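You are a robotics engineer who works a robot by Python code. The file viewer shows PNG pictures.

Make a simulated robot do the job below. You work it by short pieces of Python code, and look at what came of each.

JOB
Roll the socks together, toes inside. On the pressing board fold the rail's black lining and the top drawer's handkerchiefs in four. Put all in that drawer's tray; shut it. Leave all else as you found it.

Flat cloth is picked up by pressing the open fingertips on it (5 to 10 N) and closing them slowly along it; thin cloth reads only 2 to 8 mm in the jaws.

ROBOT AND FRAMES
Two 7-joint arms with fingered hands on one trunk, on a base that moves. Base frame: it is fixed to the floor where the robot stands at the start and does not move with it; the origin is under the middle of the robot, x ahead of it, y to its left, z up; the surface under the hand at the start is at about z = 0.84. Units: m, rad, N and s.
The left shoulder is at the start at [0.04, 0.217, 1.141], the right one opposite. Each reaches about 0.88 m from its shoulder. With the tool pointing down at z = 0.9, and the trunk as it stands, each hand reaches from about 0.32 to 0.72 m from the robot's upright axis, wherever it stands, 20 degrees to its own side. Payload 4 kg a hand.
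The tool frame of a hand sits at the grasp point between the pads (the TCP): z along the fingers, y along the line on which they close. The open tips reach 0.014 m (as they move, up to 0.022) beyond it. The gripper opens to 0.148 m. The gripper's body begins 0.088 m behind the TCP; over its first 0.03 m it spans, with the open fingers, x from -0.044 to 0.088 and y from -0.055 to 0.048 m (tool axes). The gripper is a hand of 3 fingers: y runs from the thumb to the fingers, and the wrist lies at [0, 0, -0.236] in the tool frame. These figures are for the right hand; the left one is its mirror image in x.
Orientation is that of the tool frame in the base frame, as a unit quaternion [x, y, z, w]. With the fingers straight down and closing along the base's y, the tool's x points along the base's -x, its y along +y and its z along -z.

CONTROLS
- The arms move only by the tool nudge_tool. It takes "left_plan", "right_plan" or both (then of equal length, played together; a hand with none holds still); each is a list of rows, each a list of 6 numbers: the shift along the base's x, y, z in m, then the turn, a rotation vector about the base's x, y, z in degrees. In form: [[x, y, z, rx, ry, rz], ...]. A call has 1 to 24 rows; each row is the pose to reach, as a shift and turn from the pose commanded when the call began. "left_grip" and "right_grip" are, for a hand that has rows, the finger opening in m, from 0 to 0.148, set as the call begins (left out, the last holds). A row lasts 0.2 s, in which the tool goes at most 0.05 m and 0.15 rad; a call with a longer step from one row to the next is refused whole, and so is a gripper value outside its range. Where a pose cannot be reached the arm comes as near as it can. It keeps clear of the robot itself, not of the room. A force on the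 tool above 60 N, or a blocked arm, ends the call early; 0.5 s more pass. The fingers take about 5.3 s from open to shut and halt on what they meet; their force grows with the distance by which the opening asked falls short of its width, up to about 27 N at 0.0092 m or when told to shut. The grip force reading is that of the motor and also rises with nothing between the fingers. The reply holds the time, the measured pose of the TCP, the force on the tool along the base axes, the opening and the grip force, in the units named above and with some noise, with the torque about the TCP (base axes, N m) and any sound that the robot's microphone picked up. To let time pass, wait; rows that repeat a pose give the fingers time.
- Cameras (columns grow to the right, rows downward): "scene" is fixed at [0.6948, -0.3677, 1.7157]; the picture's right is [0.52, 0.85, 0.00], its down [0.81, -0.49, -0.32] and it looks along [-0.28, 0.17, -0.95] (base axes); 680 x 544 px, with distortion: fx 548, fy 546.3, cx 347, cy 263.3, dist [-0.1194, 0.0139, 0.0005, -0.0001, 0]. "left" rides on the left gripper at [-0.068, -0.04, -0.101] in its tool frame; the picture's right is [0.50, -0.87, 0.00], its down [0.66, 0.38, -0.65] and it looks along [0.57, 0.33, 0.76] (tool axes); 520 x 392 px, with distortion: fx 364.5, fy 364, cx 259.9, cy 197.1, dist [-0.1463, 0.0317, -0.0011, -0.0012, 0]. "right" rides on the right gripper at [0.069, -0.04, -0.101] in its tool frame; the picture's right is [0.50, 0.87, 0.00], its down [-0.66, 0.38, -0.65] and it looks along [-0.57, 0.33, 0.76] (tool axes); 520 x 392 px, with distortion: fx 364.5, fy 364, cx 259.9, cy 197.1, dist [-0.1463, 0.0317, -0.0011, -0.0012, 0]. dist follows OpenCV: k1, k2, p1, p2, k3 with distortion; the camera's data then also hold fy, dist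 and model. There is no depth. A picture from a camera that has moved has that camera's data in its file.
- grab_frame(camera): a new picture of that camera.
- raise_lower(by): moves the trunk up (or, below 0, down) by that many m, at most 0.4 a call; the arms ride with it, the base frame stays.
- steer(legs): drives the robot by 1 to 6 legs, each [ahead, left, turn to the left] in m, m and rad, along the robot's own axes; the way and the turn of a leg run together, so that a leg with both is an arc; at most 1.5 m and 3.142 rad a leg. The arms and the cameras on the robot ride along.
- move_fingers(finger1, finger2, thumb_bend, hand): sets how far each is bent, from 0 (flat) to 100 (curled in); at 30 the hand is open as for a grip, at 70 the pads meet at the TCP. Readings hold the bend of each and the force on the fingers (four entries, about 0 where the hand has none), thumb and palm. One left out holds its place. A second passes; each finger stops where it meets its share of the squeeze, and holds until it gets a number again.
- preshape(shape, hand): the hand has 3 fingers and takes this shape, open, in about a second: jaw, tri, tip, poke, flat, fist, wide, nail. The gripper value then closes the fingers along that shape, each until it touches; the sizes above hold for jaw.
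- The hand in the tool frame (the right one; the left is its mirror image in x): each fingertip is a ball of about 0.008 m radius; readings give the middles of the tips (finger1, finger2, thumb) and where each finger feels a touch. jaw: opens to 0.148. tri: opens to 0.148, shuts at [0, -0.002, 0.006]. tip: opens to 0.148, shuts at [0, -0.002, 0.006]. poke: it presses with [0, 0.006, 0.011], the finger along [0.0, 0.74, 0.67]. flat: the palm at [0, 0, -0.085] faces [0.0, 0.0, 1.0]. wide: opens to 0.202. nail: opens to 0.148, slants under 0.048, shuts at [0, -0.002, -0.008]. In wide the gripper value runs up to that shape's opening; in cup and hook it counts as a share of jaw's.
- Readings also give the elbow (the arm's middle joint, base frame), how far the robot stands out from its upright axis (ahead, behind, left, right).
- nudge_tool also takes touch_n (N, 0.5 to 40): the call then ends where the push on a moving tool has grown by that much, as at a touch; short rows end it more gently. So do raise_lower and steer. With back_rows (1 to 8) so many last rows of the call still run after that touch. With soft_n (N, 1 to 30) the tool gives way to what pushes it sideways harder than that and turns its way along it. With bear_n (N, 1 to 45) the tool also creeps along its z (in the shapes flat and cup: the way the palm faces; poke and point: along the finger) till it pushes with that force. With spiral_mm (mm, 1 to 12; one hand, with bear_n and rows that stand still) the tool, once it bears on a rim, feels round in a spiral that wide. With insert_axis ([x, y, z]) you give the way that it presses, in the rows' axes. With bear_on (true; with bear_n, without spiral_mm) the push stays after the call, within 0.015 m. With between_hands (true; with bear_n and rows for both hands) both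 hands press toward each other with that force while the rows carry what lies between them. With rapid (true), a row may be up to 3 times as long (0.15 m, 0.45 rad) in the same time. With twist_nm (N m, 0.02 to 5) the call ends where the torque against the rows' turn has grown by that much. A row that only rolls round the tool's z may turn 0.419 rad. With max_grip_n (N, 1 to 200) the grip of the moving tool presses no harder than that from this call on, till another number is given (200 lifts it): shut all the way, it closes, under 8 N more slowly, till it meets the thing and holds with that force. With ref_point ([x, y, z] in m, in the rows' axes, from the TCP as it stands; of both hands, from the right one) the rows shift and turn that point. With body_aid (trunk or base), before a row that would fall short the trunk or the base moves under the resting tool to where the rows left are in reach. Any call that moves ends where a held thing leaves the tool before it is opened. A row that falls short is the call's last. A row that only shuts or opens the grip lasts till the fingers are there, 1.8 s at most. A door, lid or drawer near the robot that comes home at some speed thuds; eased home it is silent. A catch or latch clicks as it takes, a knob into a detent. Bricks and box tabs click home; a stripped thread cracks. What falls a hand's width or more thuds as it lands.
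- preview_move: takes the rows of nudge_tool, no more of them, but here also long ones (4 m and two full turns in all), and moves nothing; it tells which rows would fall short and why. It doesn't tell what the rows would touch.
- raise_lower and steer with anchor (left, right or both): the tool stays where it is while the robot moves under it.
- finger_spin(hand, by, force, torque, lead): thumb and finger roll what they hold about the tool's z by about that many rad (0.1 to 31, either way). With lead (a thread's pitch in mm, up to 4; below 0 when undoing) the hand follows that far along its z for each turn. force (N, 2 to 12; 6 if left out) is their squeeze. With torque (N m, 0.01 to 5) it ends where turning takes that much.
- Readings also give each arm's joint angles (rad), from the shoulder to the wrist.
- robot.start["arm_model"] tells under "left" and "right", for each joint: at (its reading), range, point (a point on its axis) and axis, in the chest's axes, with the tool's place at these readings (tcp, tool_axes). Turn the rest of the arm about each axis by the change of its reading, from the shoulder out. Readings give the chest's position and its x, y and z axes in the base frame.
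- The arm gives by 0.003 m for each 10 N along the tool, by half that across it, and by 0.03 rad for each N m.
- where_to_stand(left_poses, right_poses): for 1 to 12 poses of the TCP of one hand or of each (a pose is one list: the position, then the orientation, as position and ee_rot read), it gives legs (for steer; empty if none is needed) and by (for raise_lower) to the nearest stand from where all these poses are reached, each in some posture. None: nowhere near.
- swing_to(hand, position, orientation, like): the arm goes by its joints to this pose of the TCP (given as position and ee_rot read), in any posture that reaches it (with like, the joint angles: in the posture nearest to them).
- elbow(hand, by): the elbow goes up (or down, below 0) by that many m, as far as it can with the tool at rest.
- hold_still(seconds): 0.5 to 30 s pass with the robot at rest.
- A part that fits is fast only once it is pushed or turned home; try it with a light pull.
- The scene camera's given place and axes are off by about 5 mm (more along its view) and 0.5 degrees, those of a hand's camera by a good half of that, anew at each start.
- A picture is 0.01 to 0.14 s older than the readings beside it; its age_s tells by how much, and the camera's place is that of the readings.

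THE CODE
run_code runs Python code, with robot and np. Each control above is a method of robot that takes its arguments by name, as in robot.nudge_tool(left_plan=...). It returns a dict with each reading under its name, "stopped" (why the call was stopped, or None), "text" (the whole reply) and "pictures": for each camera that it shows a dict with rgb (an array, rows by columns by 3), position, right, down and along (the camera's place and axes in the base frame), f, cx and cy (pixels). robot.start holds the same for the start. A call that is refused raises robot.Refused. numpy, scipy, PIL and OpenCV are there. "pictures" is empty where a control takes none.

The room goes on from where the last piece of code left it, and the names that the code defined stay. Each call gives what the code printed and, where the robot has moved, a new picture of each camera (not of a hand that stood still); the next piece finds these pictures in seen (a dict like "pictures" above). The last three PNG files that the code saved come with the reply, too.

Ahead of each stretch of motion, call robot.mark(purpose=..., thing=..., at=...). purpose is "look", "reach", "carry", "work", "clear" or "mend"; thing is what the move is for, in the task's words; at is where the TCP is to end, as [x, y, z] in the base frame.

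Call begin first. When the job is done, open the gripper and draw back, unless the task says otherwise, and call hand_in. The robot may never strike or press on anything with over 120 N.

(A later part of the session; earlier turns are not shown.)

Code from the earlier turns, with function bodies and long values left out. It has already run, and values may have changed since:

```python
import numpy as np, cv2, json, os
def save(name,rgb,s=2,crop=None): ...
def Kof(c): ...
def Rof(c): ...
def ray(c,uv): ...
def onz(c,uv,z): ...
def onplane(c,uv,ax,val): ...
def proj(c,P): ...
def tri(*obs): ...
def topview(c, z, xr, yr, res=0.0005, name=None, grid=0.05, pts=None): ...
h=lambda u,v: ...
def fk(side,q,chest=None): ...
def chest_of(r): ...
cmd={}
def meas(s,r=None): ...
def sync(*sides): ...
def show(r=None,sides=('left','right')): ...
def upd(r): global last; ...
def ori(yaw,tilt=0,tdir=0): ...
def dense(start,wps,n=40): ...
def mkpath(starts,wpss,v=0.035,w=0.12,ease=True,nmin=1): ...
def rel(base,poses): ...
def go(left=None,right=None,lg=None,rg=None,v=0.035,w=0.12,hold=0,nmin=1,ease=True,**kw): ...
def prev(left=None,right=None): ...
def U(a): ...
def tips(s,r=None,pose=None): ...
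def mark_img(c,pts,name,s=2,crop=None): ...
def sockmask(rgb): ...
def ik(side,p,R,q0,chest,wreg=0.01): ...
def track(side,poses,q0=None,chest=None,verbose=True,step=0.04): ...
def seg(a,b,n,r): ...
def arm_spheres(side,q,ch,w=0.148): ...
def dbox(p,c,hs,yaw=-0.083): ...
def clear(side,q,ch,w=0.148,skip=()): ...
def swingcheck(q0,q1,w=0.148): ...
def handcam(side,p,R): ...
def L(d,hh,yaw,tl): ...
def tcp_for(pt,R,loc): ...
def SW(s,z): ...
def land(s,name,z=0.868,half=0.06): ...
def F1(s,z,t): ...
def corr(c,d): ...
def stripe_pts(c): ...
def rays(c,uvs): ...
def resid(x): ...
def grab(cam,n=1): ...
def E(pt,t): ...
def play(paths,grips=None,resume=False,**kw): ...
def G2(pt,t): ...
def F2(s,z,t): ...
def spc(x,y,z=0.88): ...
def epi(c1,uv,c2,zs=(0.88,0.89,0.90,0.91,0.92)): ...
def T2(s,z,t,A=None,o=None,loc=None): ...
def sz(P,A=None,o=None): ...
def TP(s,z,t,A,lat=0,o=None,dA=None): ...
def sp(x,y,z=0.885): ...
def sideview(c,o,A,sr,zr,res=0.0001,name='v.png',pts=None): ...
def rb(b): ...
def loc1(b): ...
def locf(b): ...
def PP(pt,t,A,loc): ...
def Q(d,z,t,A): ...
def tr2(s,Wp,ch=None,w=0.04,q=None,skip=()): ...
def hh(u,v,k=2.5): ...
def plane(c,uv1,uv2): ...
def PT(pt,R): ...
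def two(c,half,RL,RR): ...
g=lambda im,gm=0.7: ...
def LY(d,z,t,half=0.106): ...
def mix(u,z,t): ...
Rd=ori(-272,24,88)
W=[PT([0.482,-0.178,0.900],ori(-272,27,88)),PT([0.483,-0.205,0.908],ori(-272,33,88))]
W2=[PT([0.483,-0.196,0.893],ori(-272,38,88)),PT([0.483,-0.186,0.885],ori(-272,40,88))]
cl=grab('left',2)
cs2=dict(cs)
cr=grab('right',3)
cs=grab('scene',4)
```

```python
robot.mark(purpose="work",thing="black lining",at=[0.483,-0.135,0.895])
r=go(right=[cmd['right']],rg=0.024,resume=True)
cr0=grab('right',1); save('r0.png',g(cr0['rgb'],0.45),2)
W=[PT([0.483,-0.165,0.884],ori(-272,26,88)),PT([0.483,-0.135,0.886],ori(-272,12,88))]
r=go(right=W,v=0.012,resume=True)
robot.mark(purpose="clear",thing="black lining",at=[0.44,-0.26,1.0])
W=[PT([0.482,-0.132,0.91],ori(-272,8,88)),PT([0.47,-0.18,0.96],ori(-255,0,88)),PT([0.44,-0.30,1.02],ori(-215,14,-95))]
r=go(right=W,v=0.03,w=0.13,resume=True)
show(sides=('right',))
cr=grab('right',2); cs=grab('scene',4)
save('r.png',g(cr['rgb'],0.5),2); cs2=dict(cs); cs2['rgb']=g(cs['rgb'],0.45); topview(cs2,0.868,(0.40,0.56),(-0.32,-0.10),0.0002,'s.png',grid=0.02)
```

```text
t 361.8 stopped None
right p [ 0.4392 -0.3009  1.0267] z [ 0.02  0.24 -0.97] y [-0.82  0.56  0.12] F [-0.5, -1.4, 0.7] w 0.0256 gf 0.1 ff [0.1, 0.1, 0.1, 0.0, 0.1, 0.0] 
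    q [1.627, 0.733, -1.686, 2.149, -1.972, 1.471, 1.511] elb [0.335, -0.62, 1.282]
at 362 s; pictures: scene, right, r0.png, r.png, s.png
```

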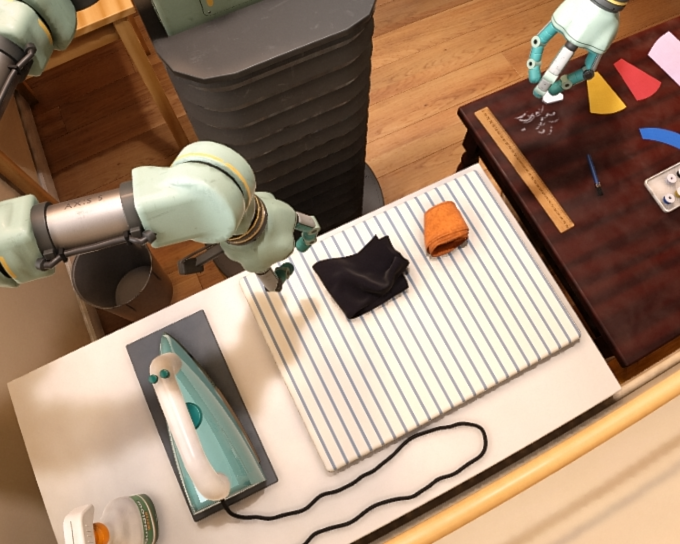

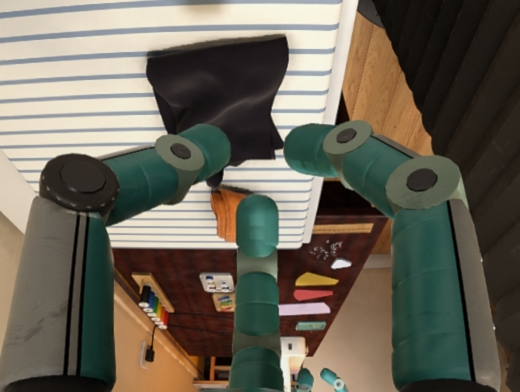

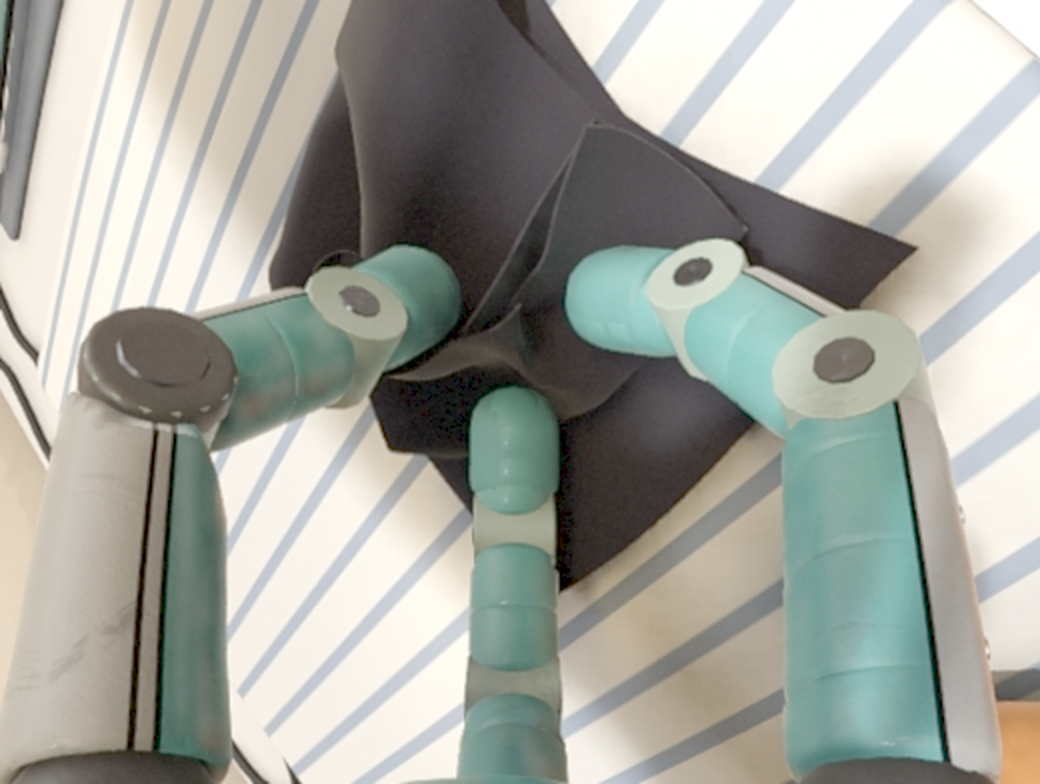

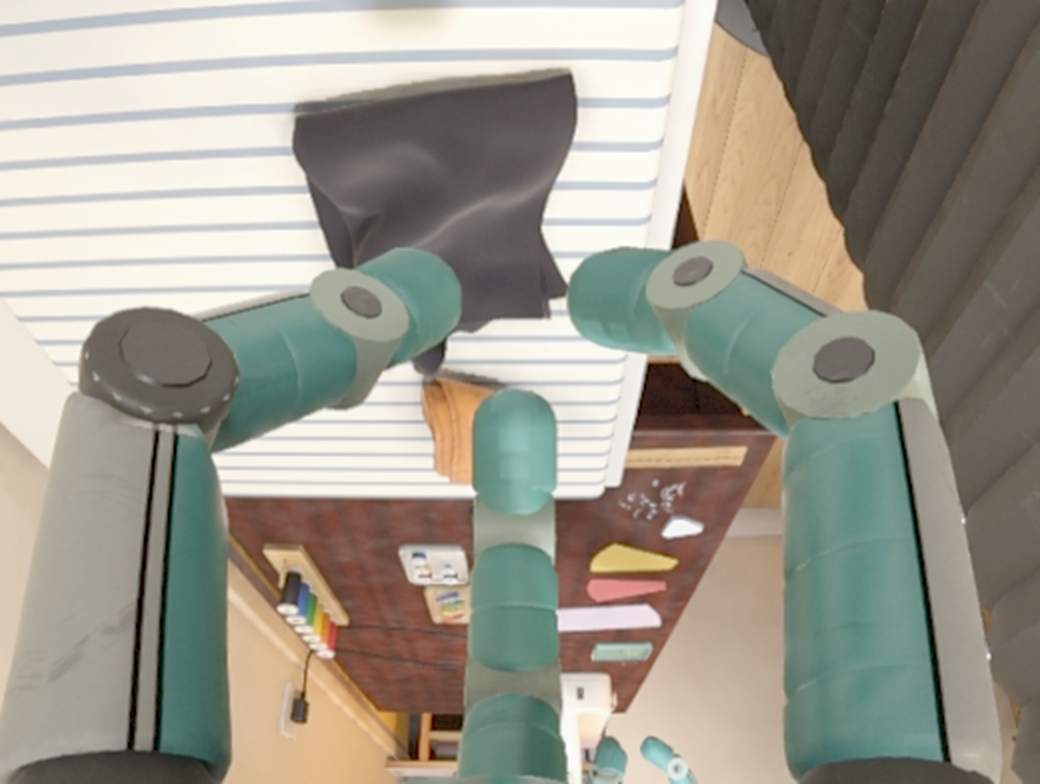

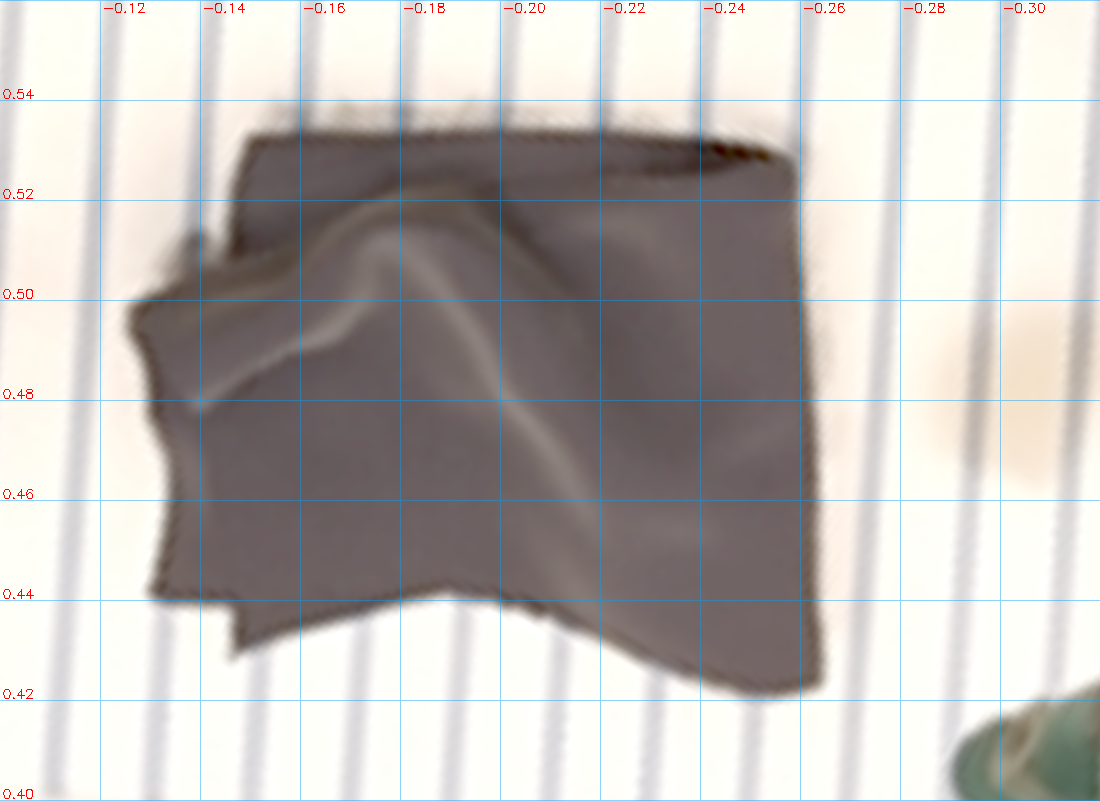

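```python
show()
cr=grab('right',4); cs=grab('scene',4); cl=grab('left',4)
save('r.png',g(cr['rgb'],0.45),6,(130,20,310,200)); save('s.png',g(cs['rgb'],0.4),10,(305,225,425,325)); save('l.png',g(cl['rgb'],0.45),10,(155,160,265,250))
```

```text
t 361.8 stopped None
left p [0.4008 0.1709 1.0299] z [ 0.07 -0.37 -0.93] y [-0.58 -0.77  0.26] F [0.2, 0.1, 0.2] w 0.0223 gf 0.2 ff [0.1, 0.0, 0.0, 0.0, 0.0, 0.0] 
    q [1.33, 1.581, -1.401, 2.227, -1.78, 1.44, 1.225] elb [0.154, 0.419, 1.268]
right p [ 0.4392 -0.3009  1.0267] z [ 0.02  0.24 -0.97] y [-0.82  0.56  0.12] F [-0.5, -1.4, 0.7] w 0.0256 gf 0.1 ff [0.1, 0.1, 0.1, 0.0, 0.1, 0.0] 
    q [1.627, 0.733, -1.686, 2.149, -1.972, 1.471, 1.511] elb [0.335, -0.62, 1.282]
at 362 s; pictures: r.png, s.png, l.png
```

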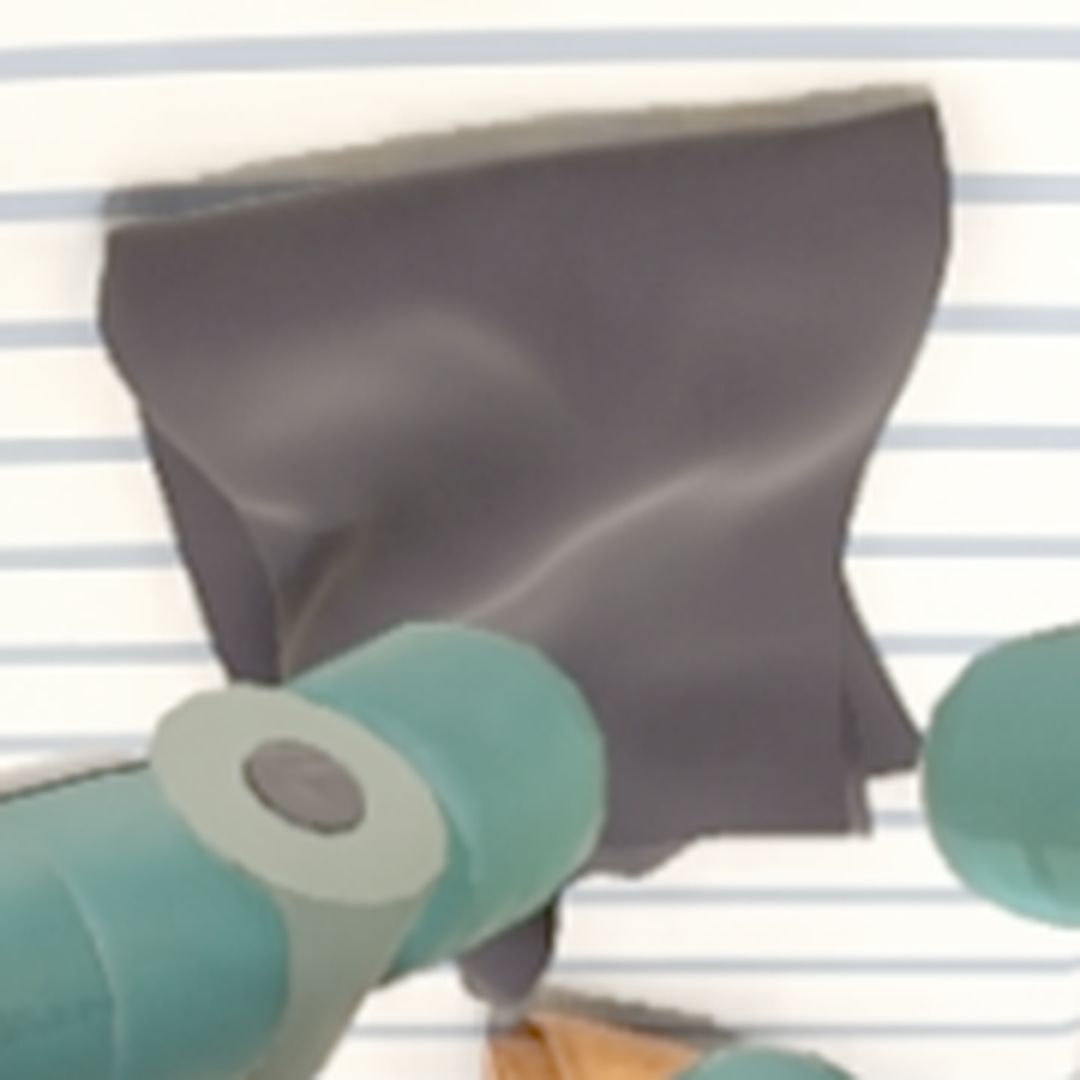

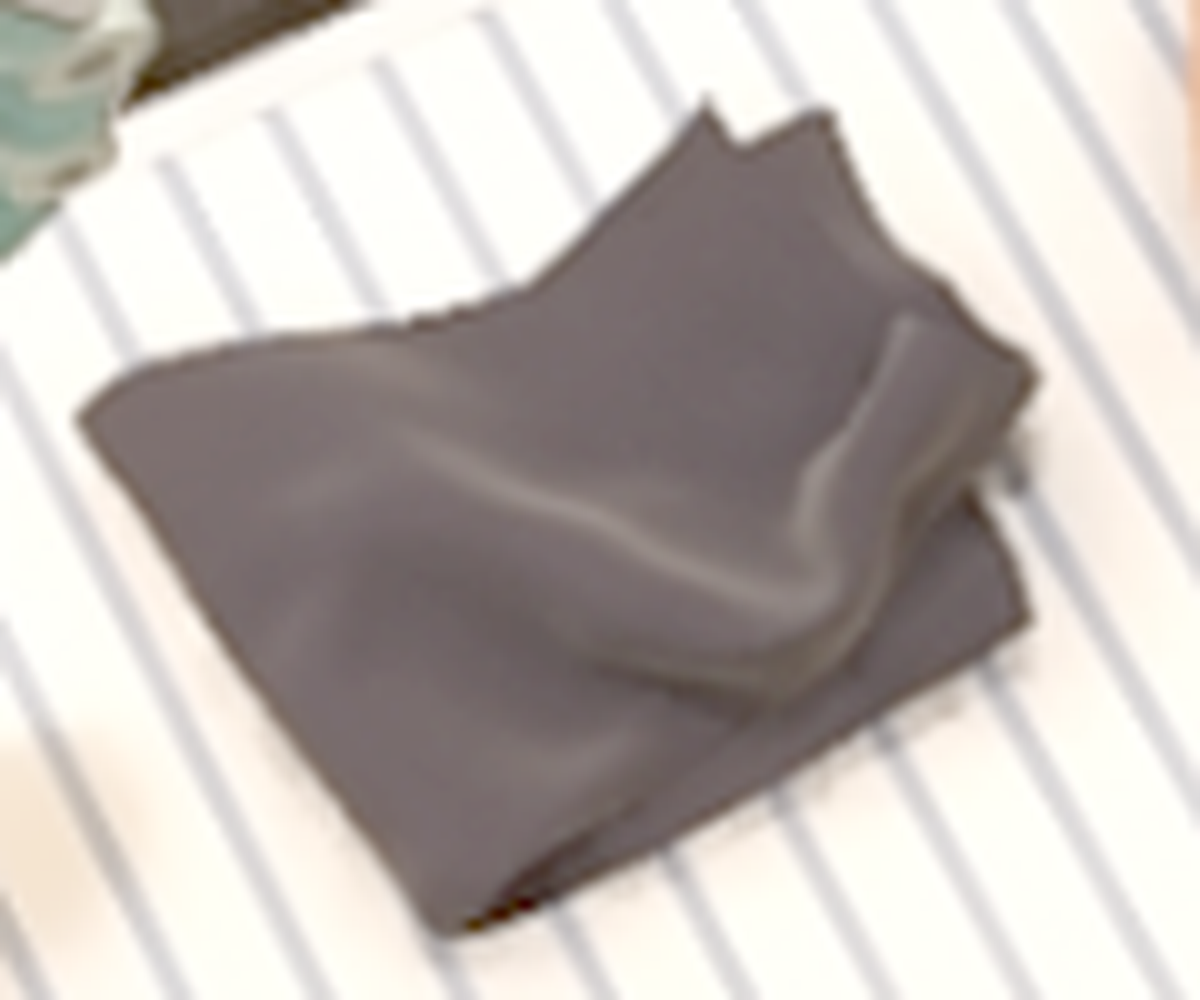

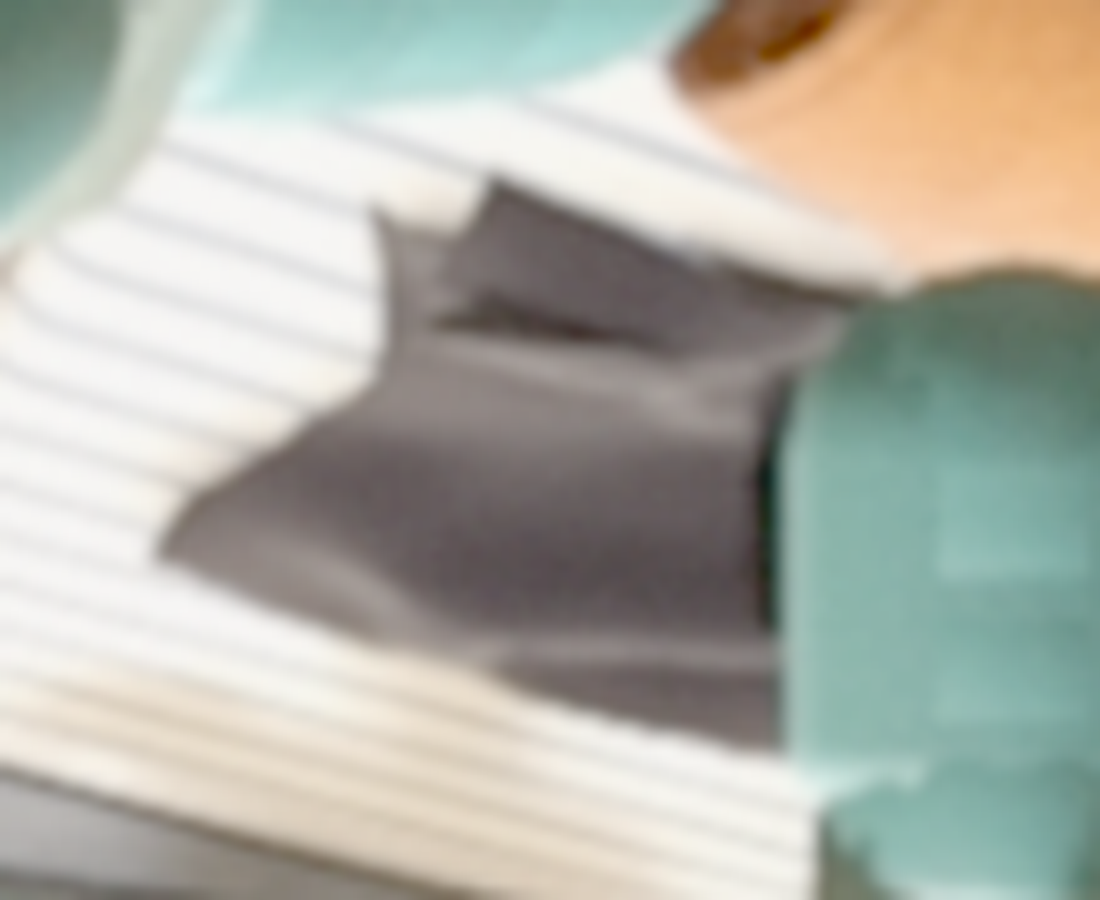

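```python
tip=tri((cr,(130+510/6,20+1005/6)),(cs,(305+1030/10,225+380/10))); print('ridge tip',tip)
print('near top corner',tri((cr,(130+868/6,20+832/6)),(cs,(305+828/10,225+110/10)),(cl,(155+495/10,160+180/10))))
print('near low corner',tri((cr,(130+922/6,20+765/6)),(cs,(305+707/10,225+95/10)),(cl,(155+375/10,160+208/10))))
print('fold near',tri((cr,(130+932/6,20+100/6)),(cs,(305+78/10,225+415/10)),(cl,(155+160/10,160+550/10))))
print('fold far',tri((cr,(130+108/6,20+230/6)),(cs,(305+445/10,225+938/10))))
for z in (0.87,0.88,0.89): print(z,onz(cs,(305+820/10,225+640/10),z).round(3),onz(cs,(305+900/10,225+470/10),z).round(3),onz(cs,(305+1028/10,225+620/10),z).round(3))
```

```text
ridge tip (array([ 0.5015, -0.1326,  0.8957]), [0.0044, 0.0044])
near top corner (array([ 0.4406, -0.1288,  0.8631]), [0.001, 0.0002, 0.0009])
near low corner (array([ 0.4293, -0.1449,  0.8635]), [0.0009, 0.0012, 0.0003])
fold near (array([ 0.4248, -0.2642,  0.8675]), [0.0013, 0.0014, 0.0012])
fold far (array([ 0.5291, -0.2571,  0.8667]), [0.0, 0.0])
0.87 [ 0.519 -0.181  0.87 ] [ 0.502 -0.154  0.87 ] [ 0.534 -0.15   0.87 ]
0.88 [ 0.521 -0.183  0.88 ] [ 0.504 -0.157  0.88 ] [ 0.535 -0.153  0.88 ]
0.89 [ 0.523 -0.185  0.89 ] [ 0.506 -0.159  0.89 ] [ 0.537 -0.156  0.89 ]
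at 362 s; pictures: none, as the robot has not moved
```

```python
print(onz(cs,(305+960/10,225+400/10),0.893))
Rf=ori(-160,0,0); F0=np.array([0.497,-0.146,0.887])
tr2('right',[PT(F0+[0,0,0.035],Rf),PT([0.522,-0.162,0.882],ori(-178,20,0))],skip=('lining',))
robot.mark(purpose="mend",thing="black lining",at=F0.tolist())
r=go(right=[PT([0.48,-0.19,0.96],ori(-175,4,-95)),PT(F0+[0,0,0.035],Rf)],rg=0.04,w=0.13)
show(sides=('right',))
cr1=grab('right',3); mark_img(dict(cr1,rgb=g(cr1['rgb'],0.45)),[tip[0],F0],'r.png',2.5)
```

```text
[ 0.502  -0.1456  0.893 ]
[ 0.5  -0.15  0.93] err 0.000 0.0 q [ 1.57  0.07 -1.93  1.57 -1.98  1.44  0.66] elb [ 0.43 -0.4   1.26] wr [ 0.5  -0.15  1.16]
       [('socks', 0.029), ('board', 0.051), ('top', 0.07)]
[ 0.52 -0.16  0.89] err 0.000 0.0 q [ 1.43 -0.06 -1.93  0.93 -1.71  1.71  0.29] elb [ 0.42 -0.35  1.21] wr [ 0.6  -0.16  1.11]
       [('board', 0.001), ('top', 0.02), ('socks', 0.024)]
t 364.1 stopped None
right p [ 0.4961 -0.1464  0.929 ] z [-0.  0. -1.] y [-0.94 -0.34  0.  ] F [-0.2, -1.0, 0.6] w 0.0414 gf 0.0 ff [0.0, 0.1, 0.0, 0.0, 0.0, 0.0] 
    q [1.588, 0.07, -1.932, 1.595, -1.972, 1.429, 0.682] elb [0.428, -0.403, 1.265]
at 364 s; pictures: scene, right, r.png
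```

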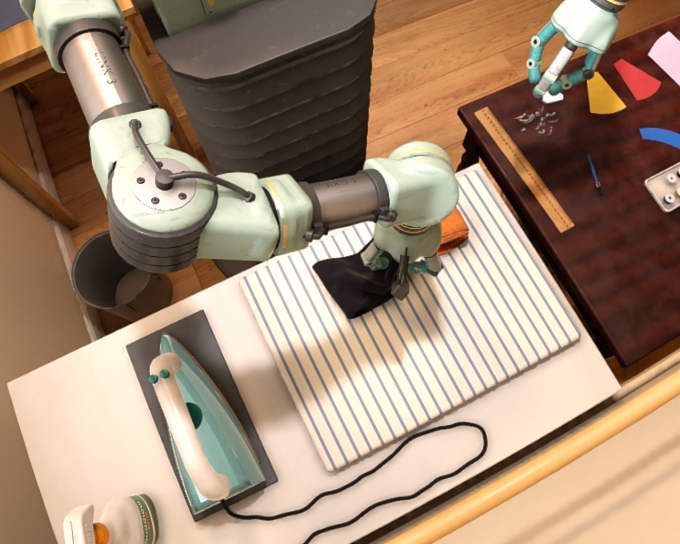

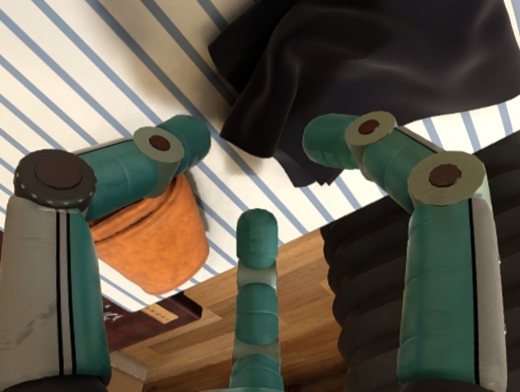

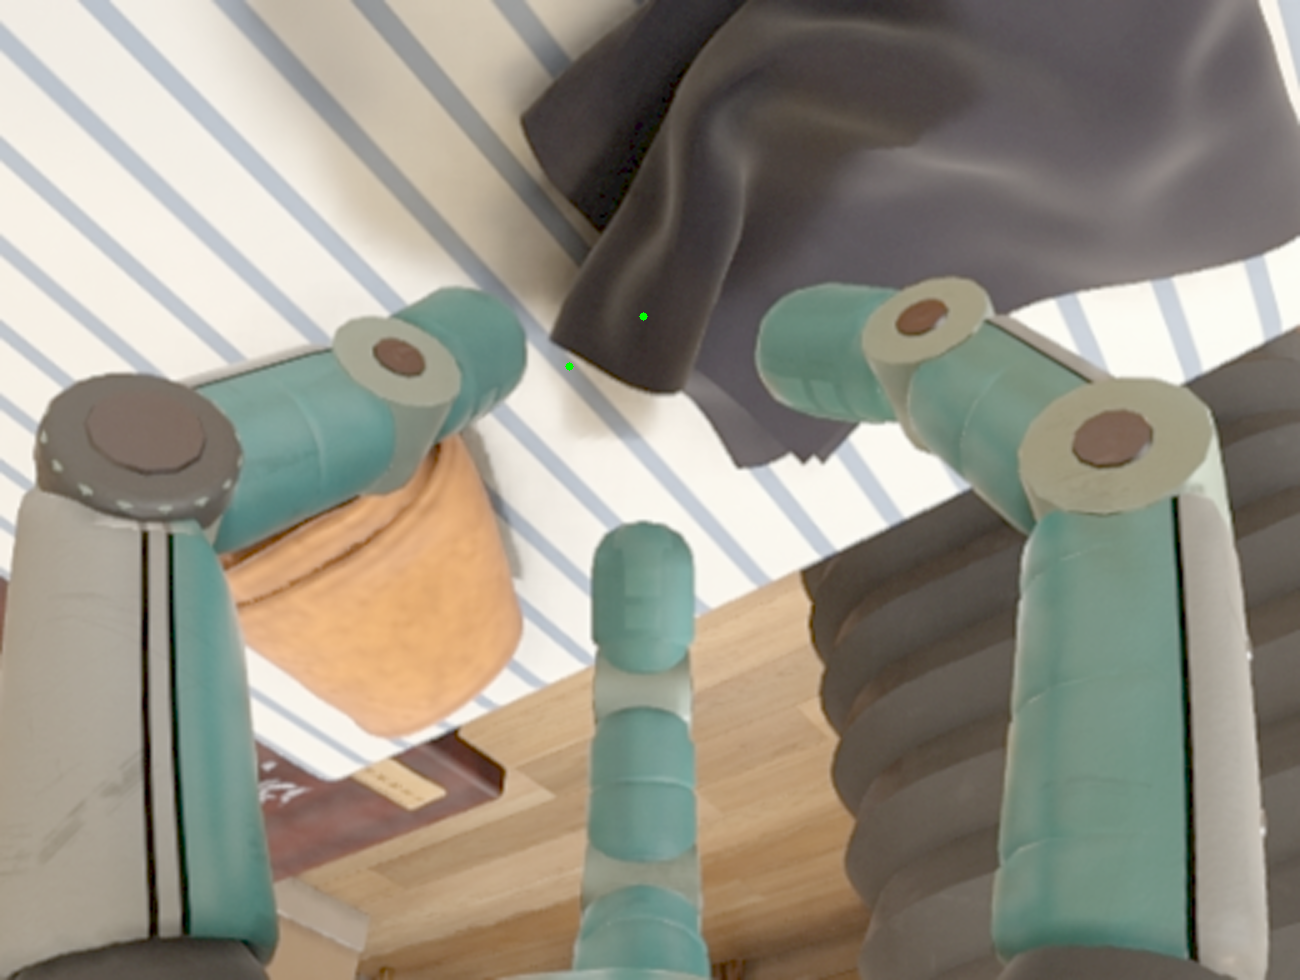

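```python
print('corner',tri((cr1,hh(553,340)),(cs,(305+1033/10,225+378/10))))
print('crest',tri((cr1,hh(672,392)),(cs,(305+935/10,225+283/10))), tri((cr1,hh(672,392)),(cr,(130+510/6,20+1005/6))))
print('low corner',tri((cr1,hh(522,122)),(cs,(305+1028/10,225+620/10))))
print('kink',tri((cr1,hh(705,65)),(cs,(305+790/10,225+690/10))))
save('r.png',g(cr1['rgb'],0.4),6,(190,0,390,200))
```

```text
corner (array([ 0.5054, -0.1332,  0.8928]), [0.0007, 0.0007])
crest (array([ 0.4812, -0.138 ,  0.8869]), [0.0016, 0.0016]) (array([ 0.4934, -0.1494,  0.9113]), [0.0003, 0.0003])
low corner (array([ 0.5375, -0.1557,  0.8911]), [0.0002, 0.0002])
kink (array([ 0.5035, -0.1705,  0.7845]), [0.003, 0.003])
at 364 s; pictures: r.png
```

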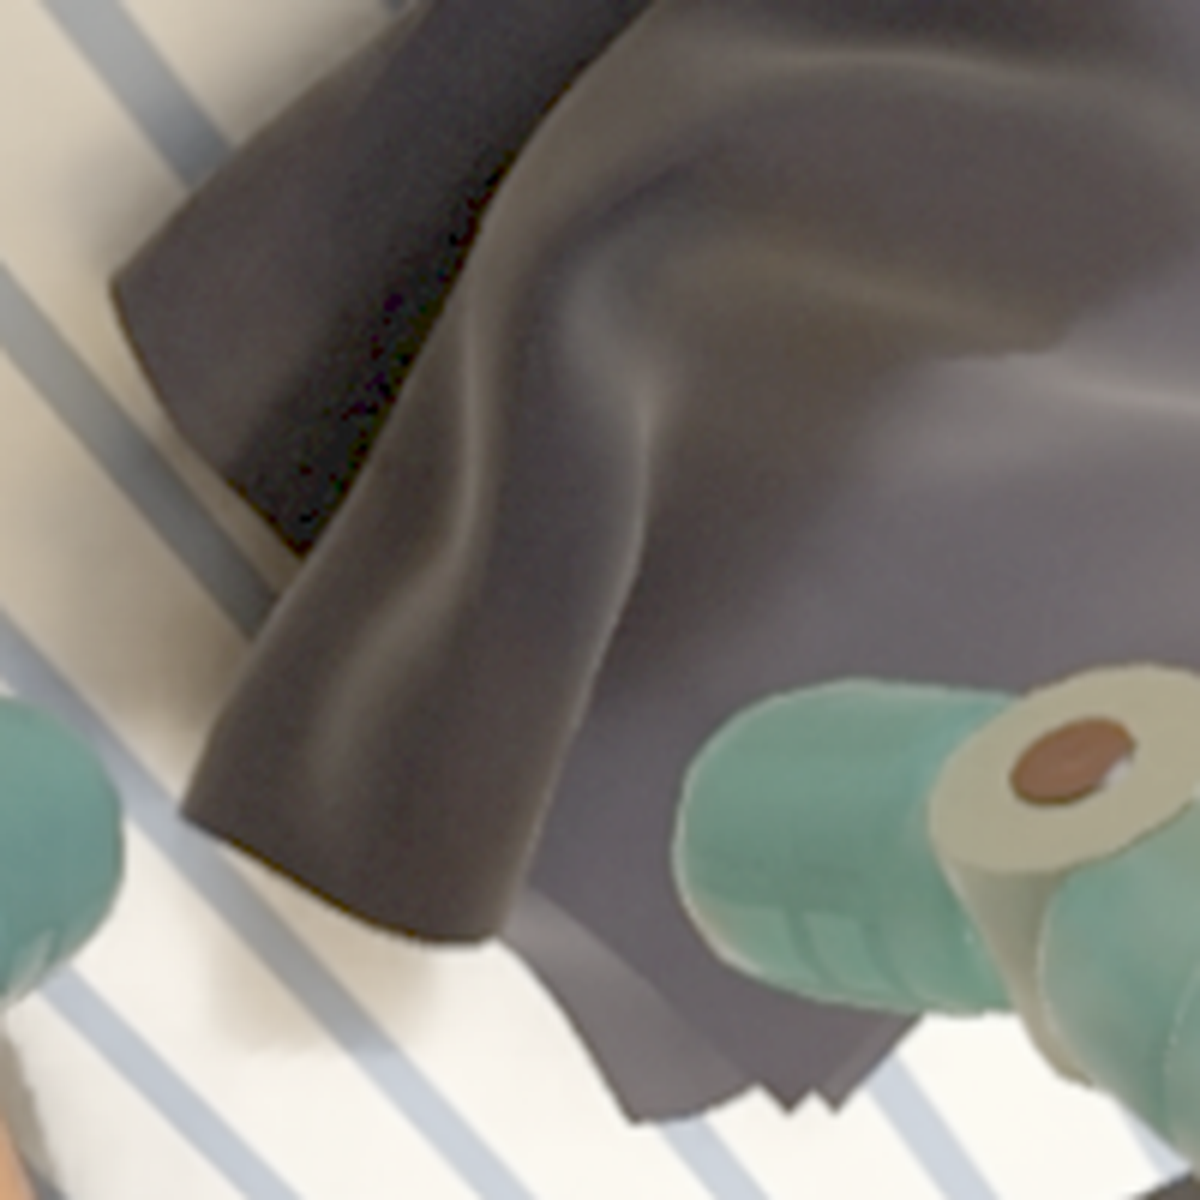

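```python
robot.mark(purpose="mend",thing="black lining",at=[0.522,-0.163,0.879])
W=[PT([0.494,-0.160,0.902],Rf),PT([0.503,-0.162,0.888],Rf),PT([0.516,-0.163,0.879],Rf),PT([0.521,-0.163,0.8725],Rf)]
r=go(right=W,v=0.01,resume=True)
show(sides=('right',)); print(tips('right'))
cr1=grab('right',3); save('r.png',g(cr1['rgb'],0.45),2.5)
```

```text
t 366.1 stopped None
right p [ 0.5196 -0.1626  0.8797] z [-0.  0. -1.] y [-0.94 -0.34  0.  ] F [-1.0, -1.5, 1.2] w 0.0414 gf 0.1 ff [0.0, 0.0, 0.0, 0.1, 0.0, 0.0] 
    q [1.497, 0.075, -1.972, 1.464, -1.99, 1.363, 0.597] elb [0.426, -0.405, 1.23]
[[ 0.5142 -0.1896  0.874 ]
 [ 0.4978 -0.1432  0.8733]
 [ 0.5459 -0.1524  0.8729]]
at 366 s; pictures: scene, right, r.png
```

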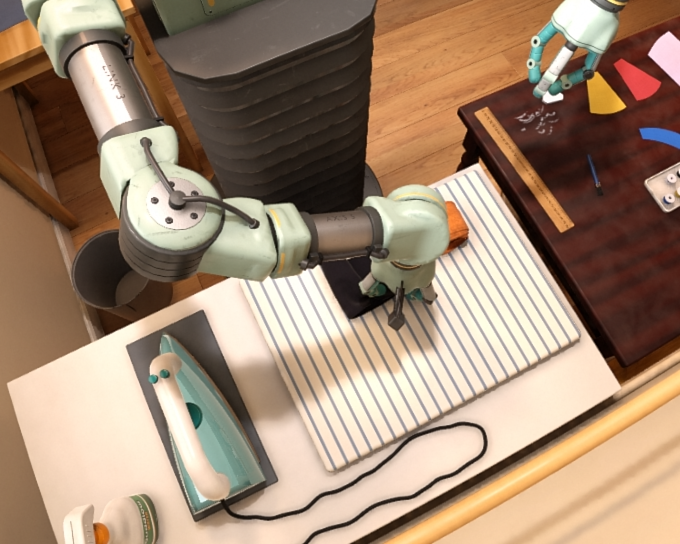

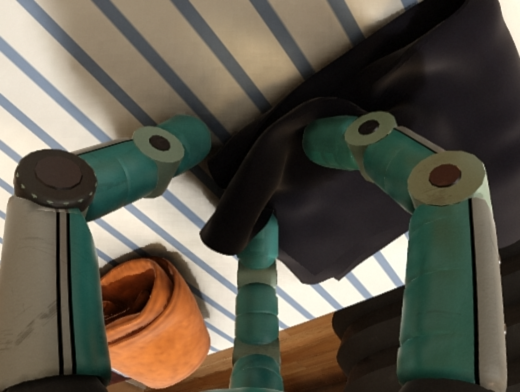

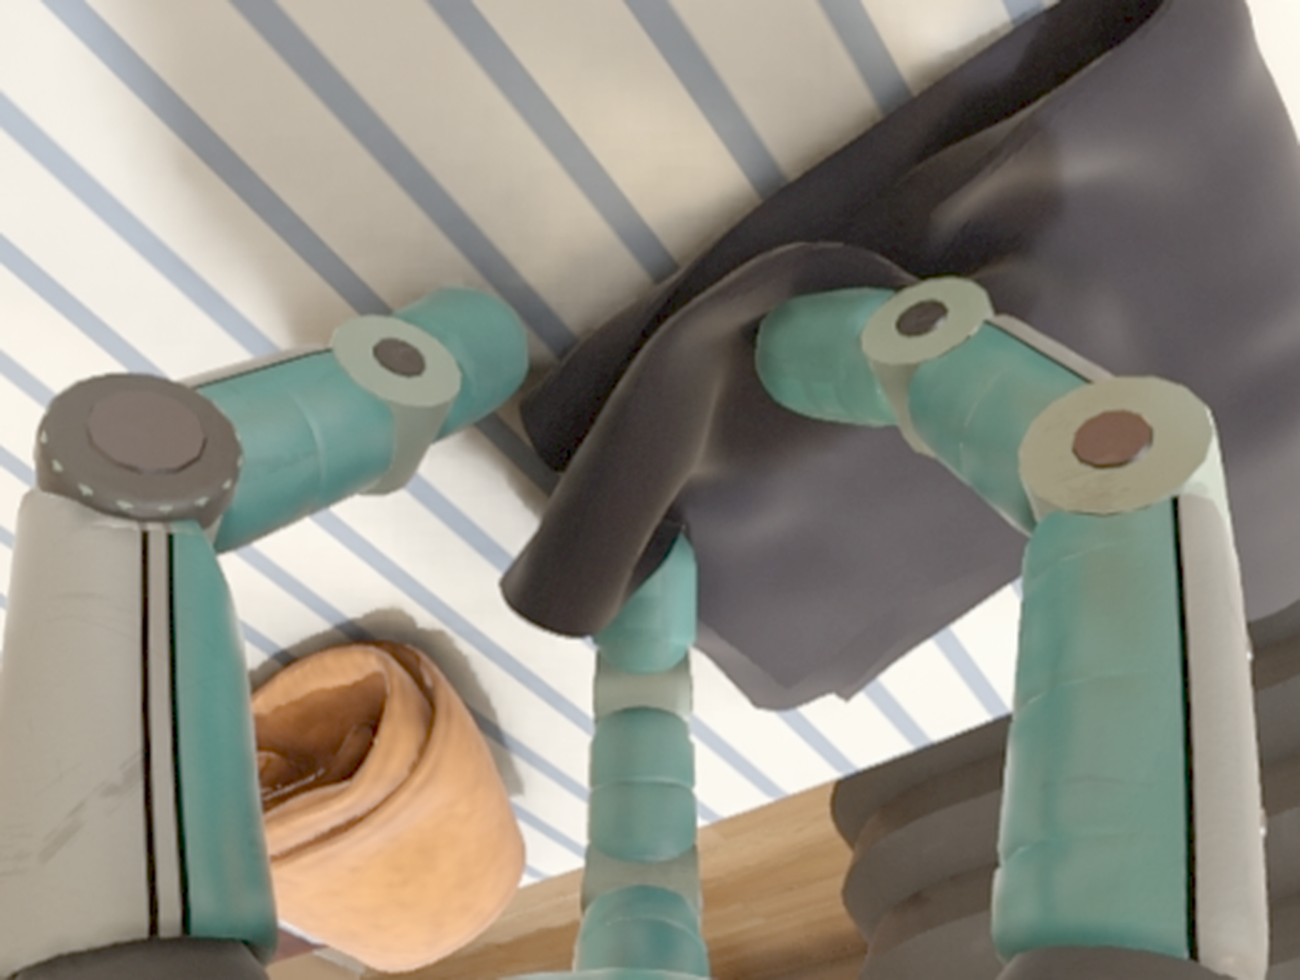

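```python
robot.mark(purpose="mend",thing="black lining",at=[0.52,-0.162,0.878])
Rt=ori(-160,3.5,110)
r=go(right=[PT([0.520,-0.163,0.8738],Rt)],hold=2,bear_n=4,resume=True)
show(sides=('right',)); print(tips('right')); sync('right')
r=upd(robot.move_fingers(finger1=33,hand='right')); print(r['right_bend'],r['right_finger forces'],r['right_ft_force'])
show(sides=('right',)); print(tips('right'))
cr1=grab('right',3); save('r.png',g(cr1['rgb'],0.45),2.5)
```

```text
t 367.3 stopped None
right p [ 0.5192 -0.1624  0.8799] z [ 0.02 -0.06 -1.  ] y [-0.94 -0.34  0.  ] F [-1.0, 1.2, 4.3] w 0.0396 gf 0.1 ff [0.1, 0.1, 0.0, 0.0, 0.0, 0.0] 
    q [1.515, 0.035, -2.005, 1.457, -2.016, 1.398, 0.628] elb [0.427, -0.39, 1.236]
[[ 0.5139 -0.1897  0.8757]
 [ 0.4978 -0.1451  0.8729]
 [ 0.5456 -0.1526  0.8732]]
[40.0, 60.0, 59.0] [0.1, 0.0, 0.0, 0.0, 0.0, 0.1] [-1.2, 0.9, 3.8]
t 368.7 stopped None
right p [ 0.5192 -0.1625  0.8798] z [ 0.02 -0.06 -1.  ] y [-0.94 -0.34  0.  ] F [-1.2, 0.9, 3.8] w 0.0655 gf 0.1 ff [0.1, 0.0, 0.0, 0.0, 0.0, 0.1] 
    q [1.515, 0.033, -2.005, 1.456, -2.016, 1.398, 0.628] elb [0.427, -0.39, 1.236]
[[ 0.5076 -0.2242  0.876 ]
 [ 0.4983 -0.1457  0.8726]
 [ 0.5457 -0.1528  0.873 ]]
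at 370 s; pictures: scene, right, r.png
```

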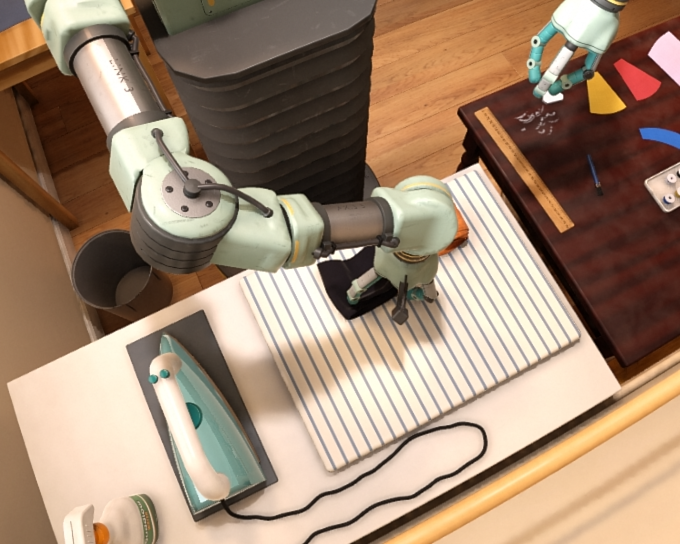

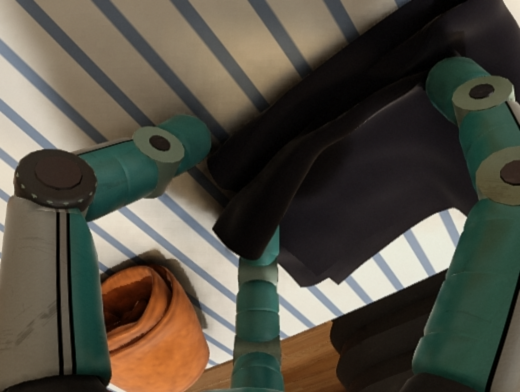

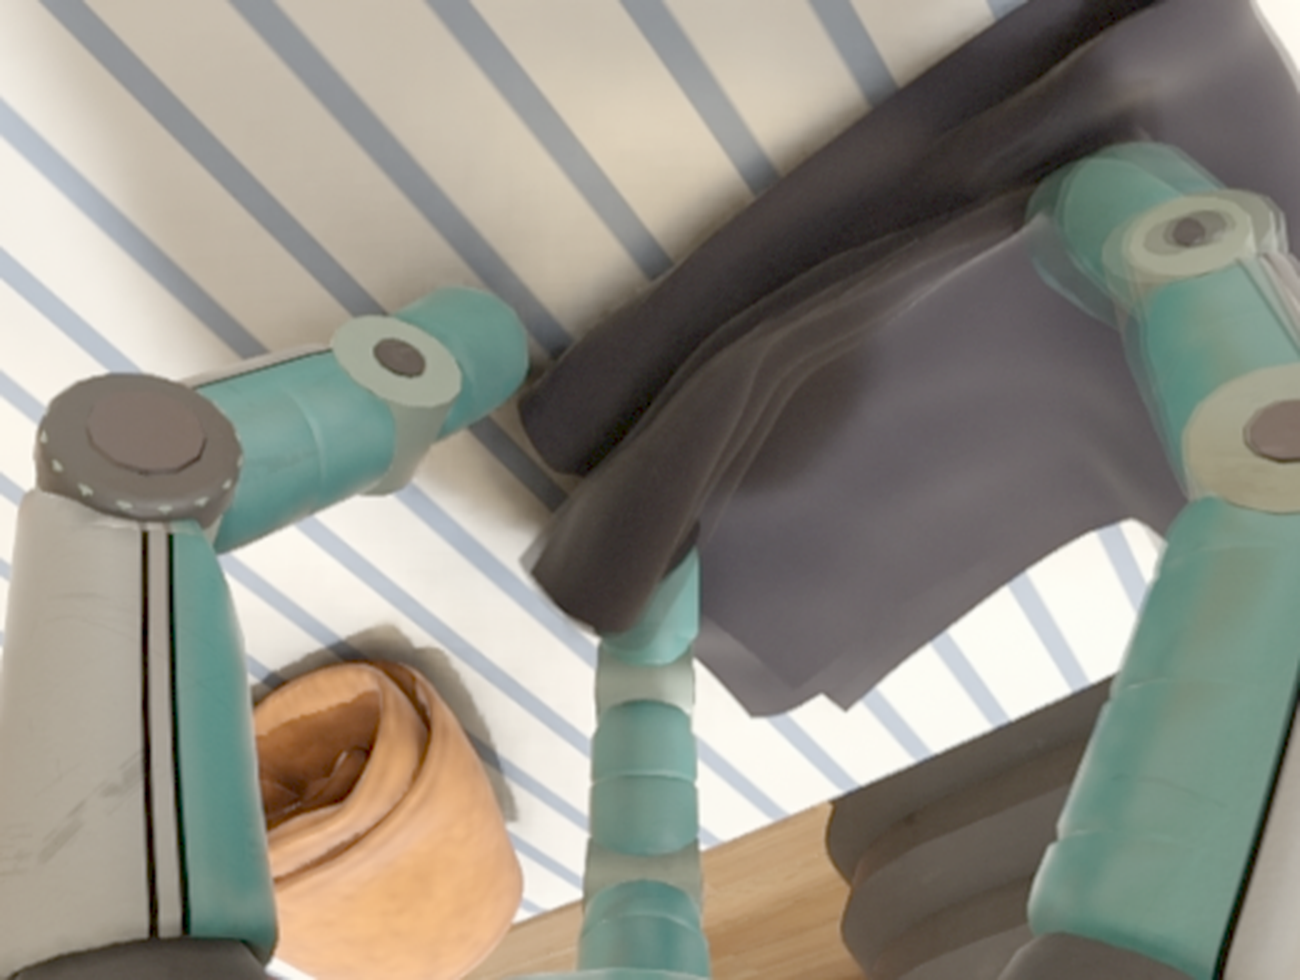

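```python
robot.mark(purpose="clear",thing="black lining",at=[0.46,-0.29,1.0])
p0=cmd['right'][0]
r=go(right=[(p0+[0,0,0.035],Rf)],resume=True,v=0.02)
cr1=grab('right',2)
r=go(right=[(np.array([0.47,-0.29,1.0]),ori(-190,12,-95))],rg=0.03,resume=True)
cr=grab('right',4); cs=grab('scene',4); cl=grab('left',4)
save('r1.png',g(cr1['rgb'],0.45),2); save('r.png',g(cr['rgb'],0.45),4,(120,0,400,230)); cs2=dict(cs); cs2['rgb']=g(cs['rgb'],0.45); topview(cs2,0.868,(0.40,0.56),(-0.32,-0.10),0.0002,'s.png',grid=0.02)
```

```text
at 372 s; pictures: scene, right, r1.png, r.png, s.png
```

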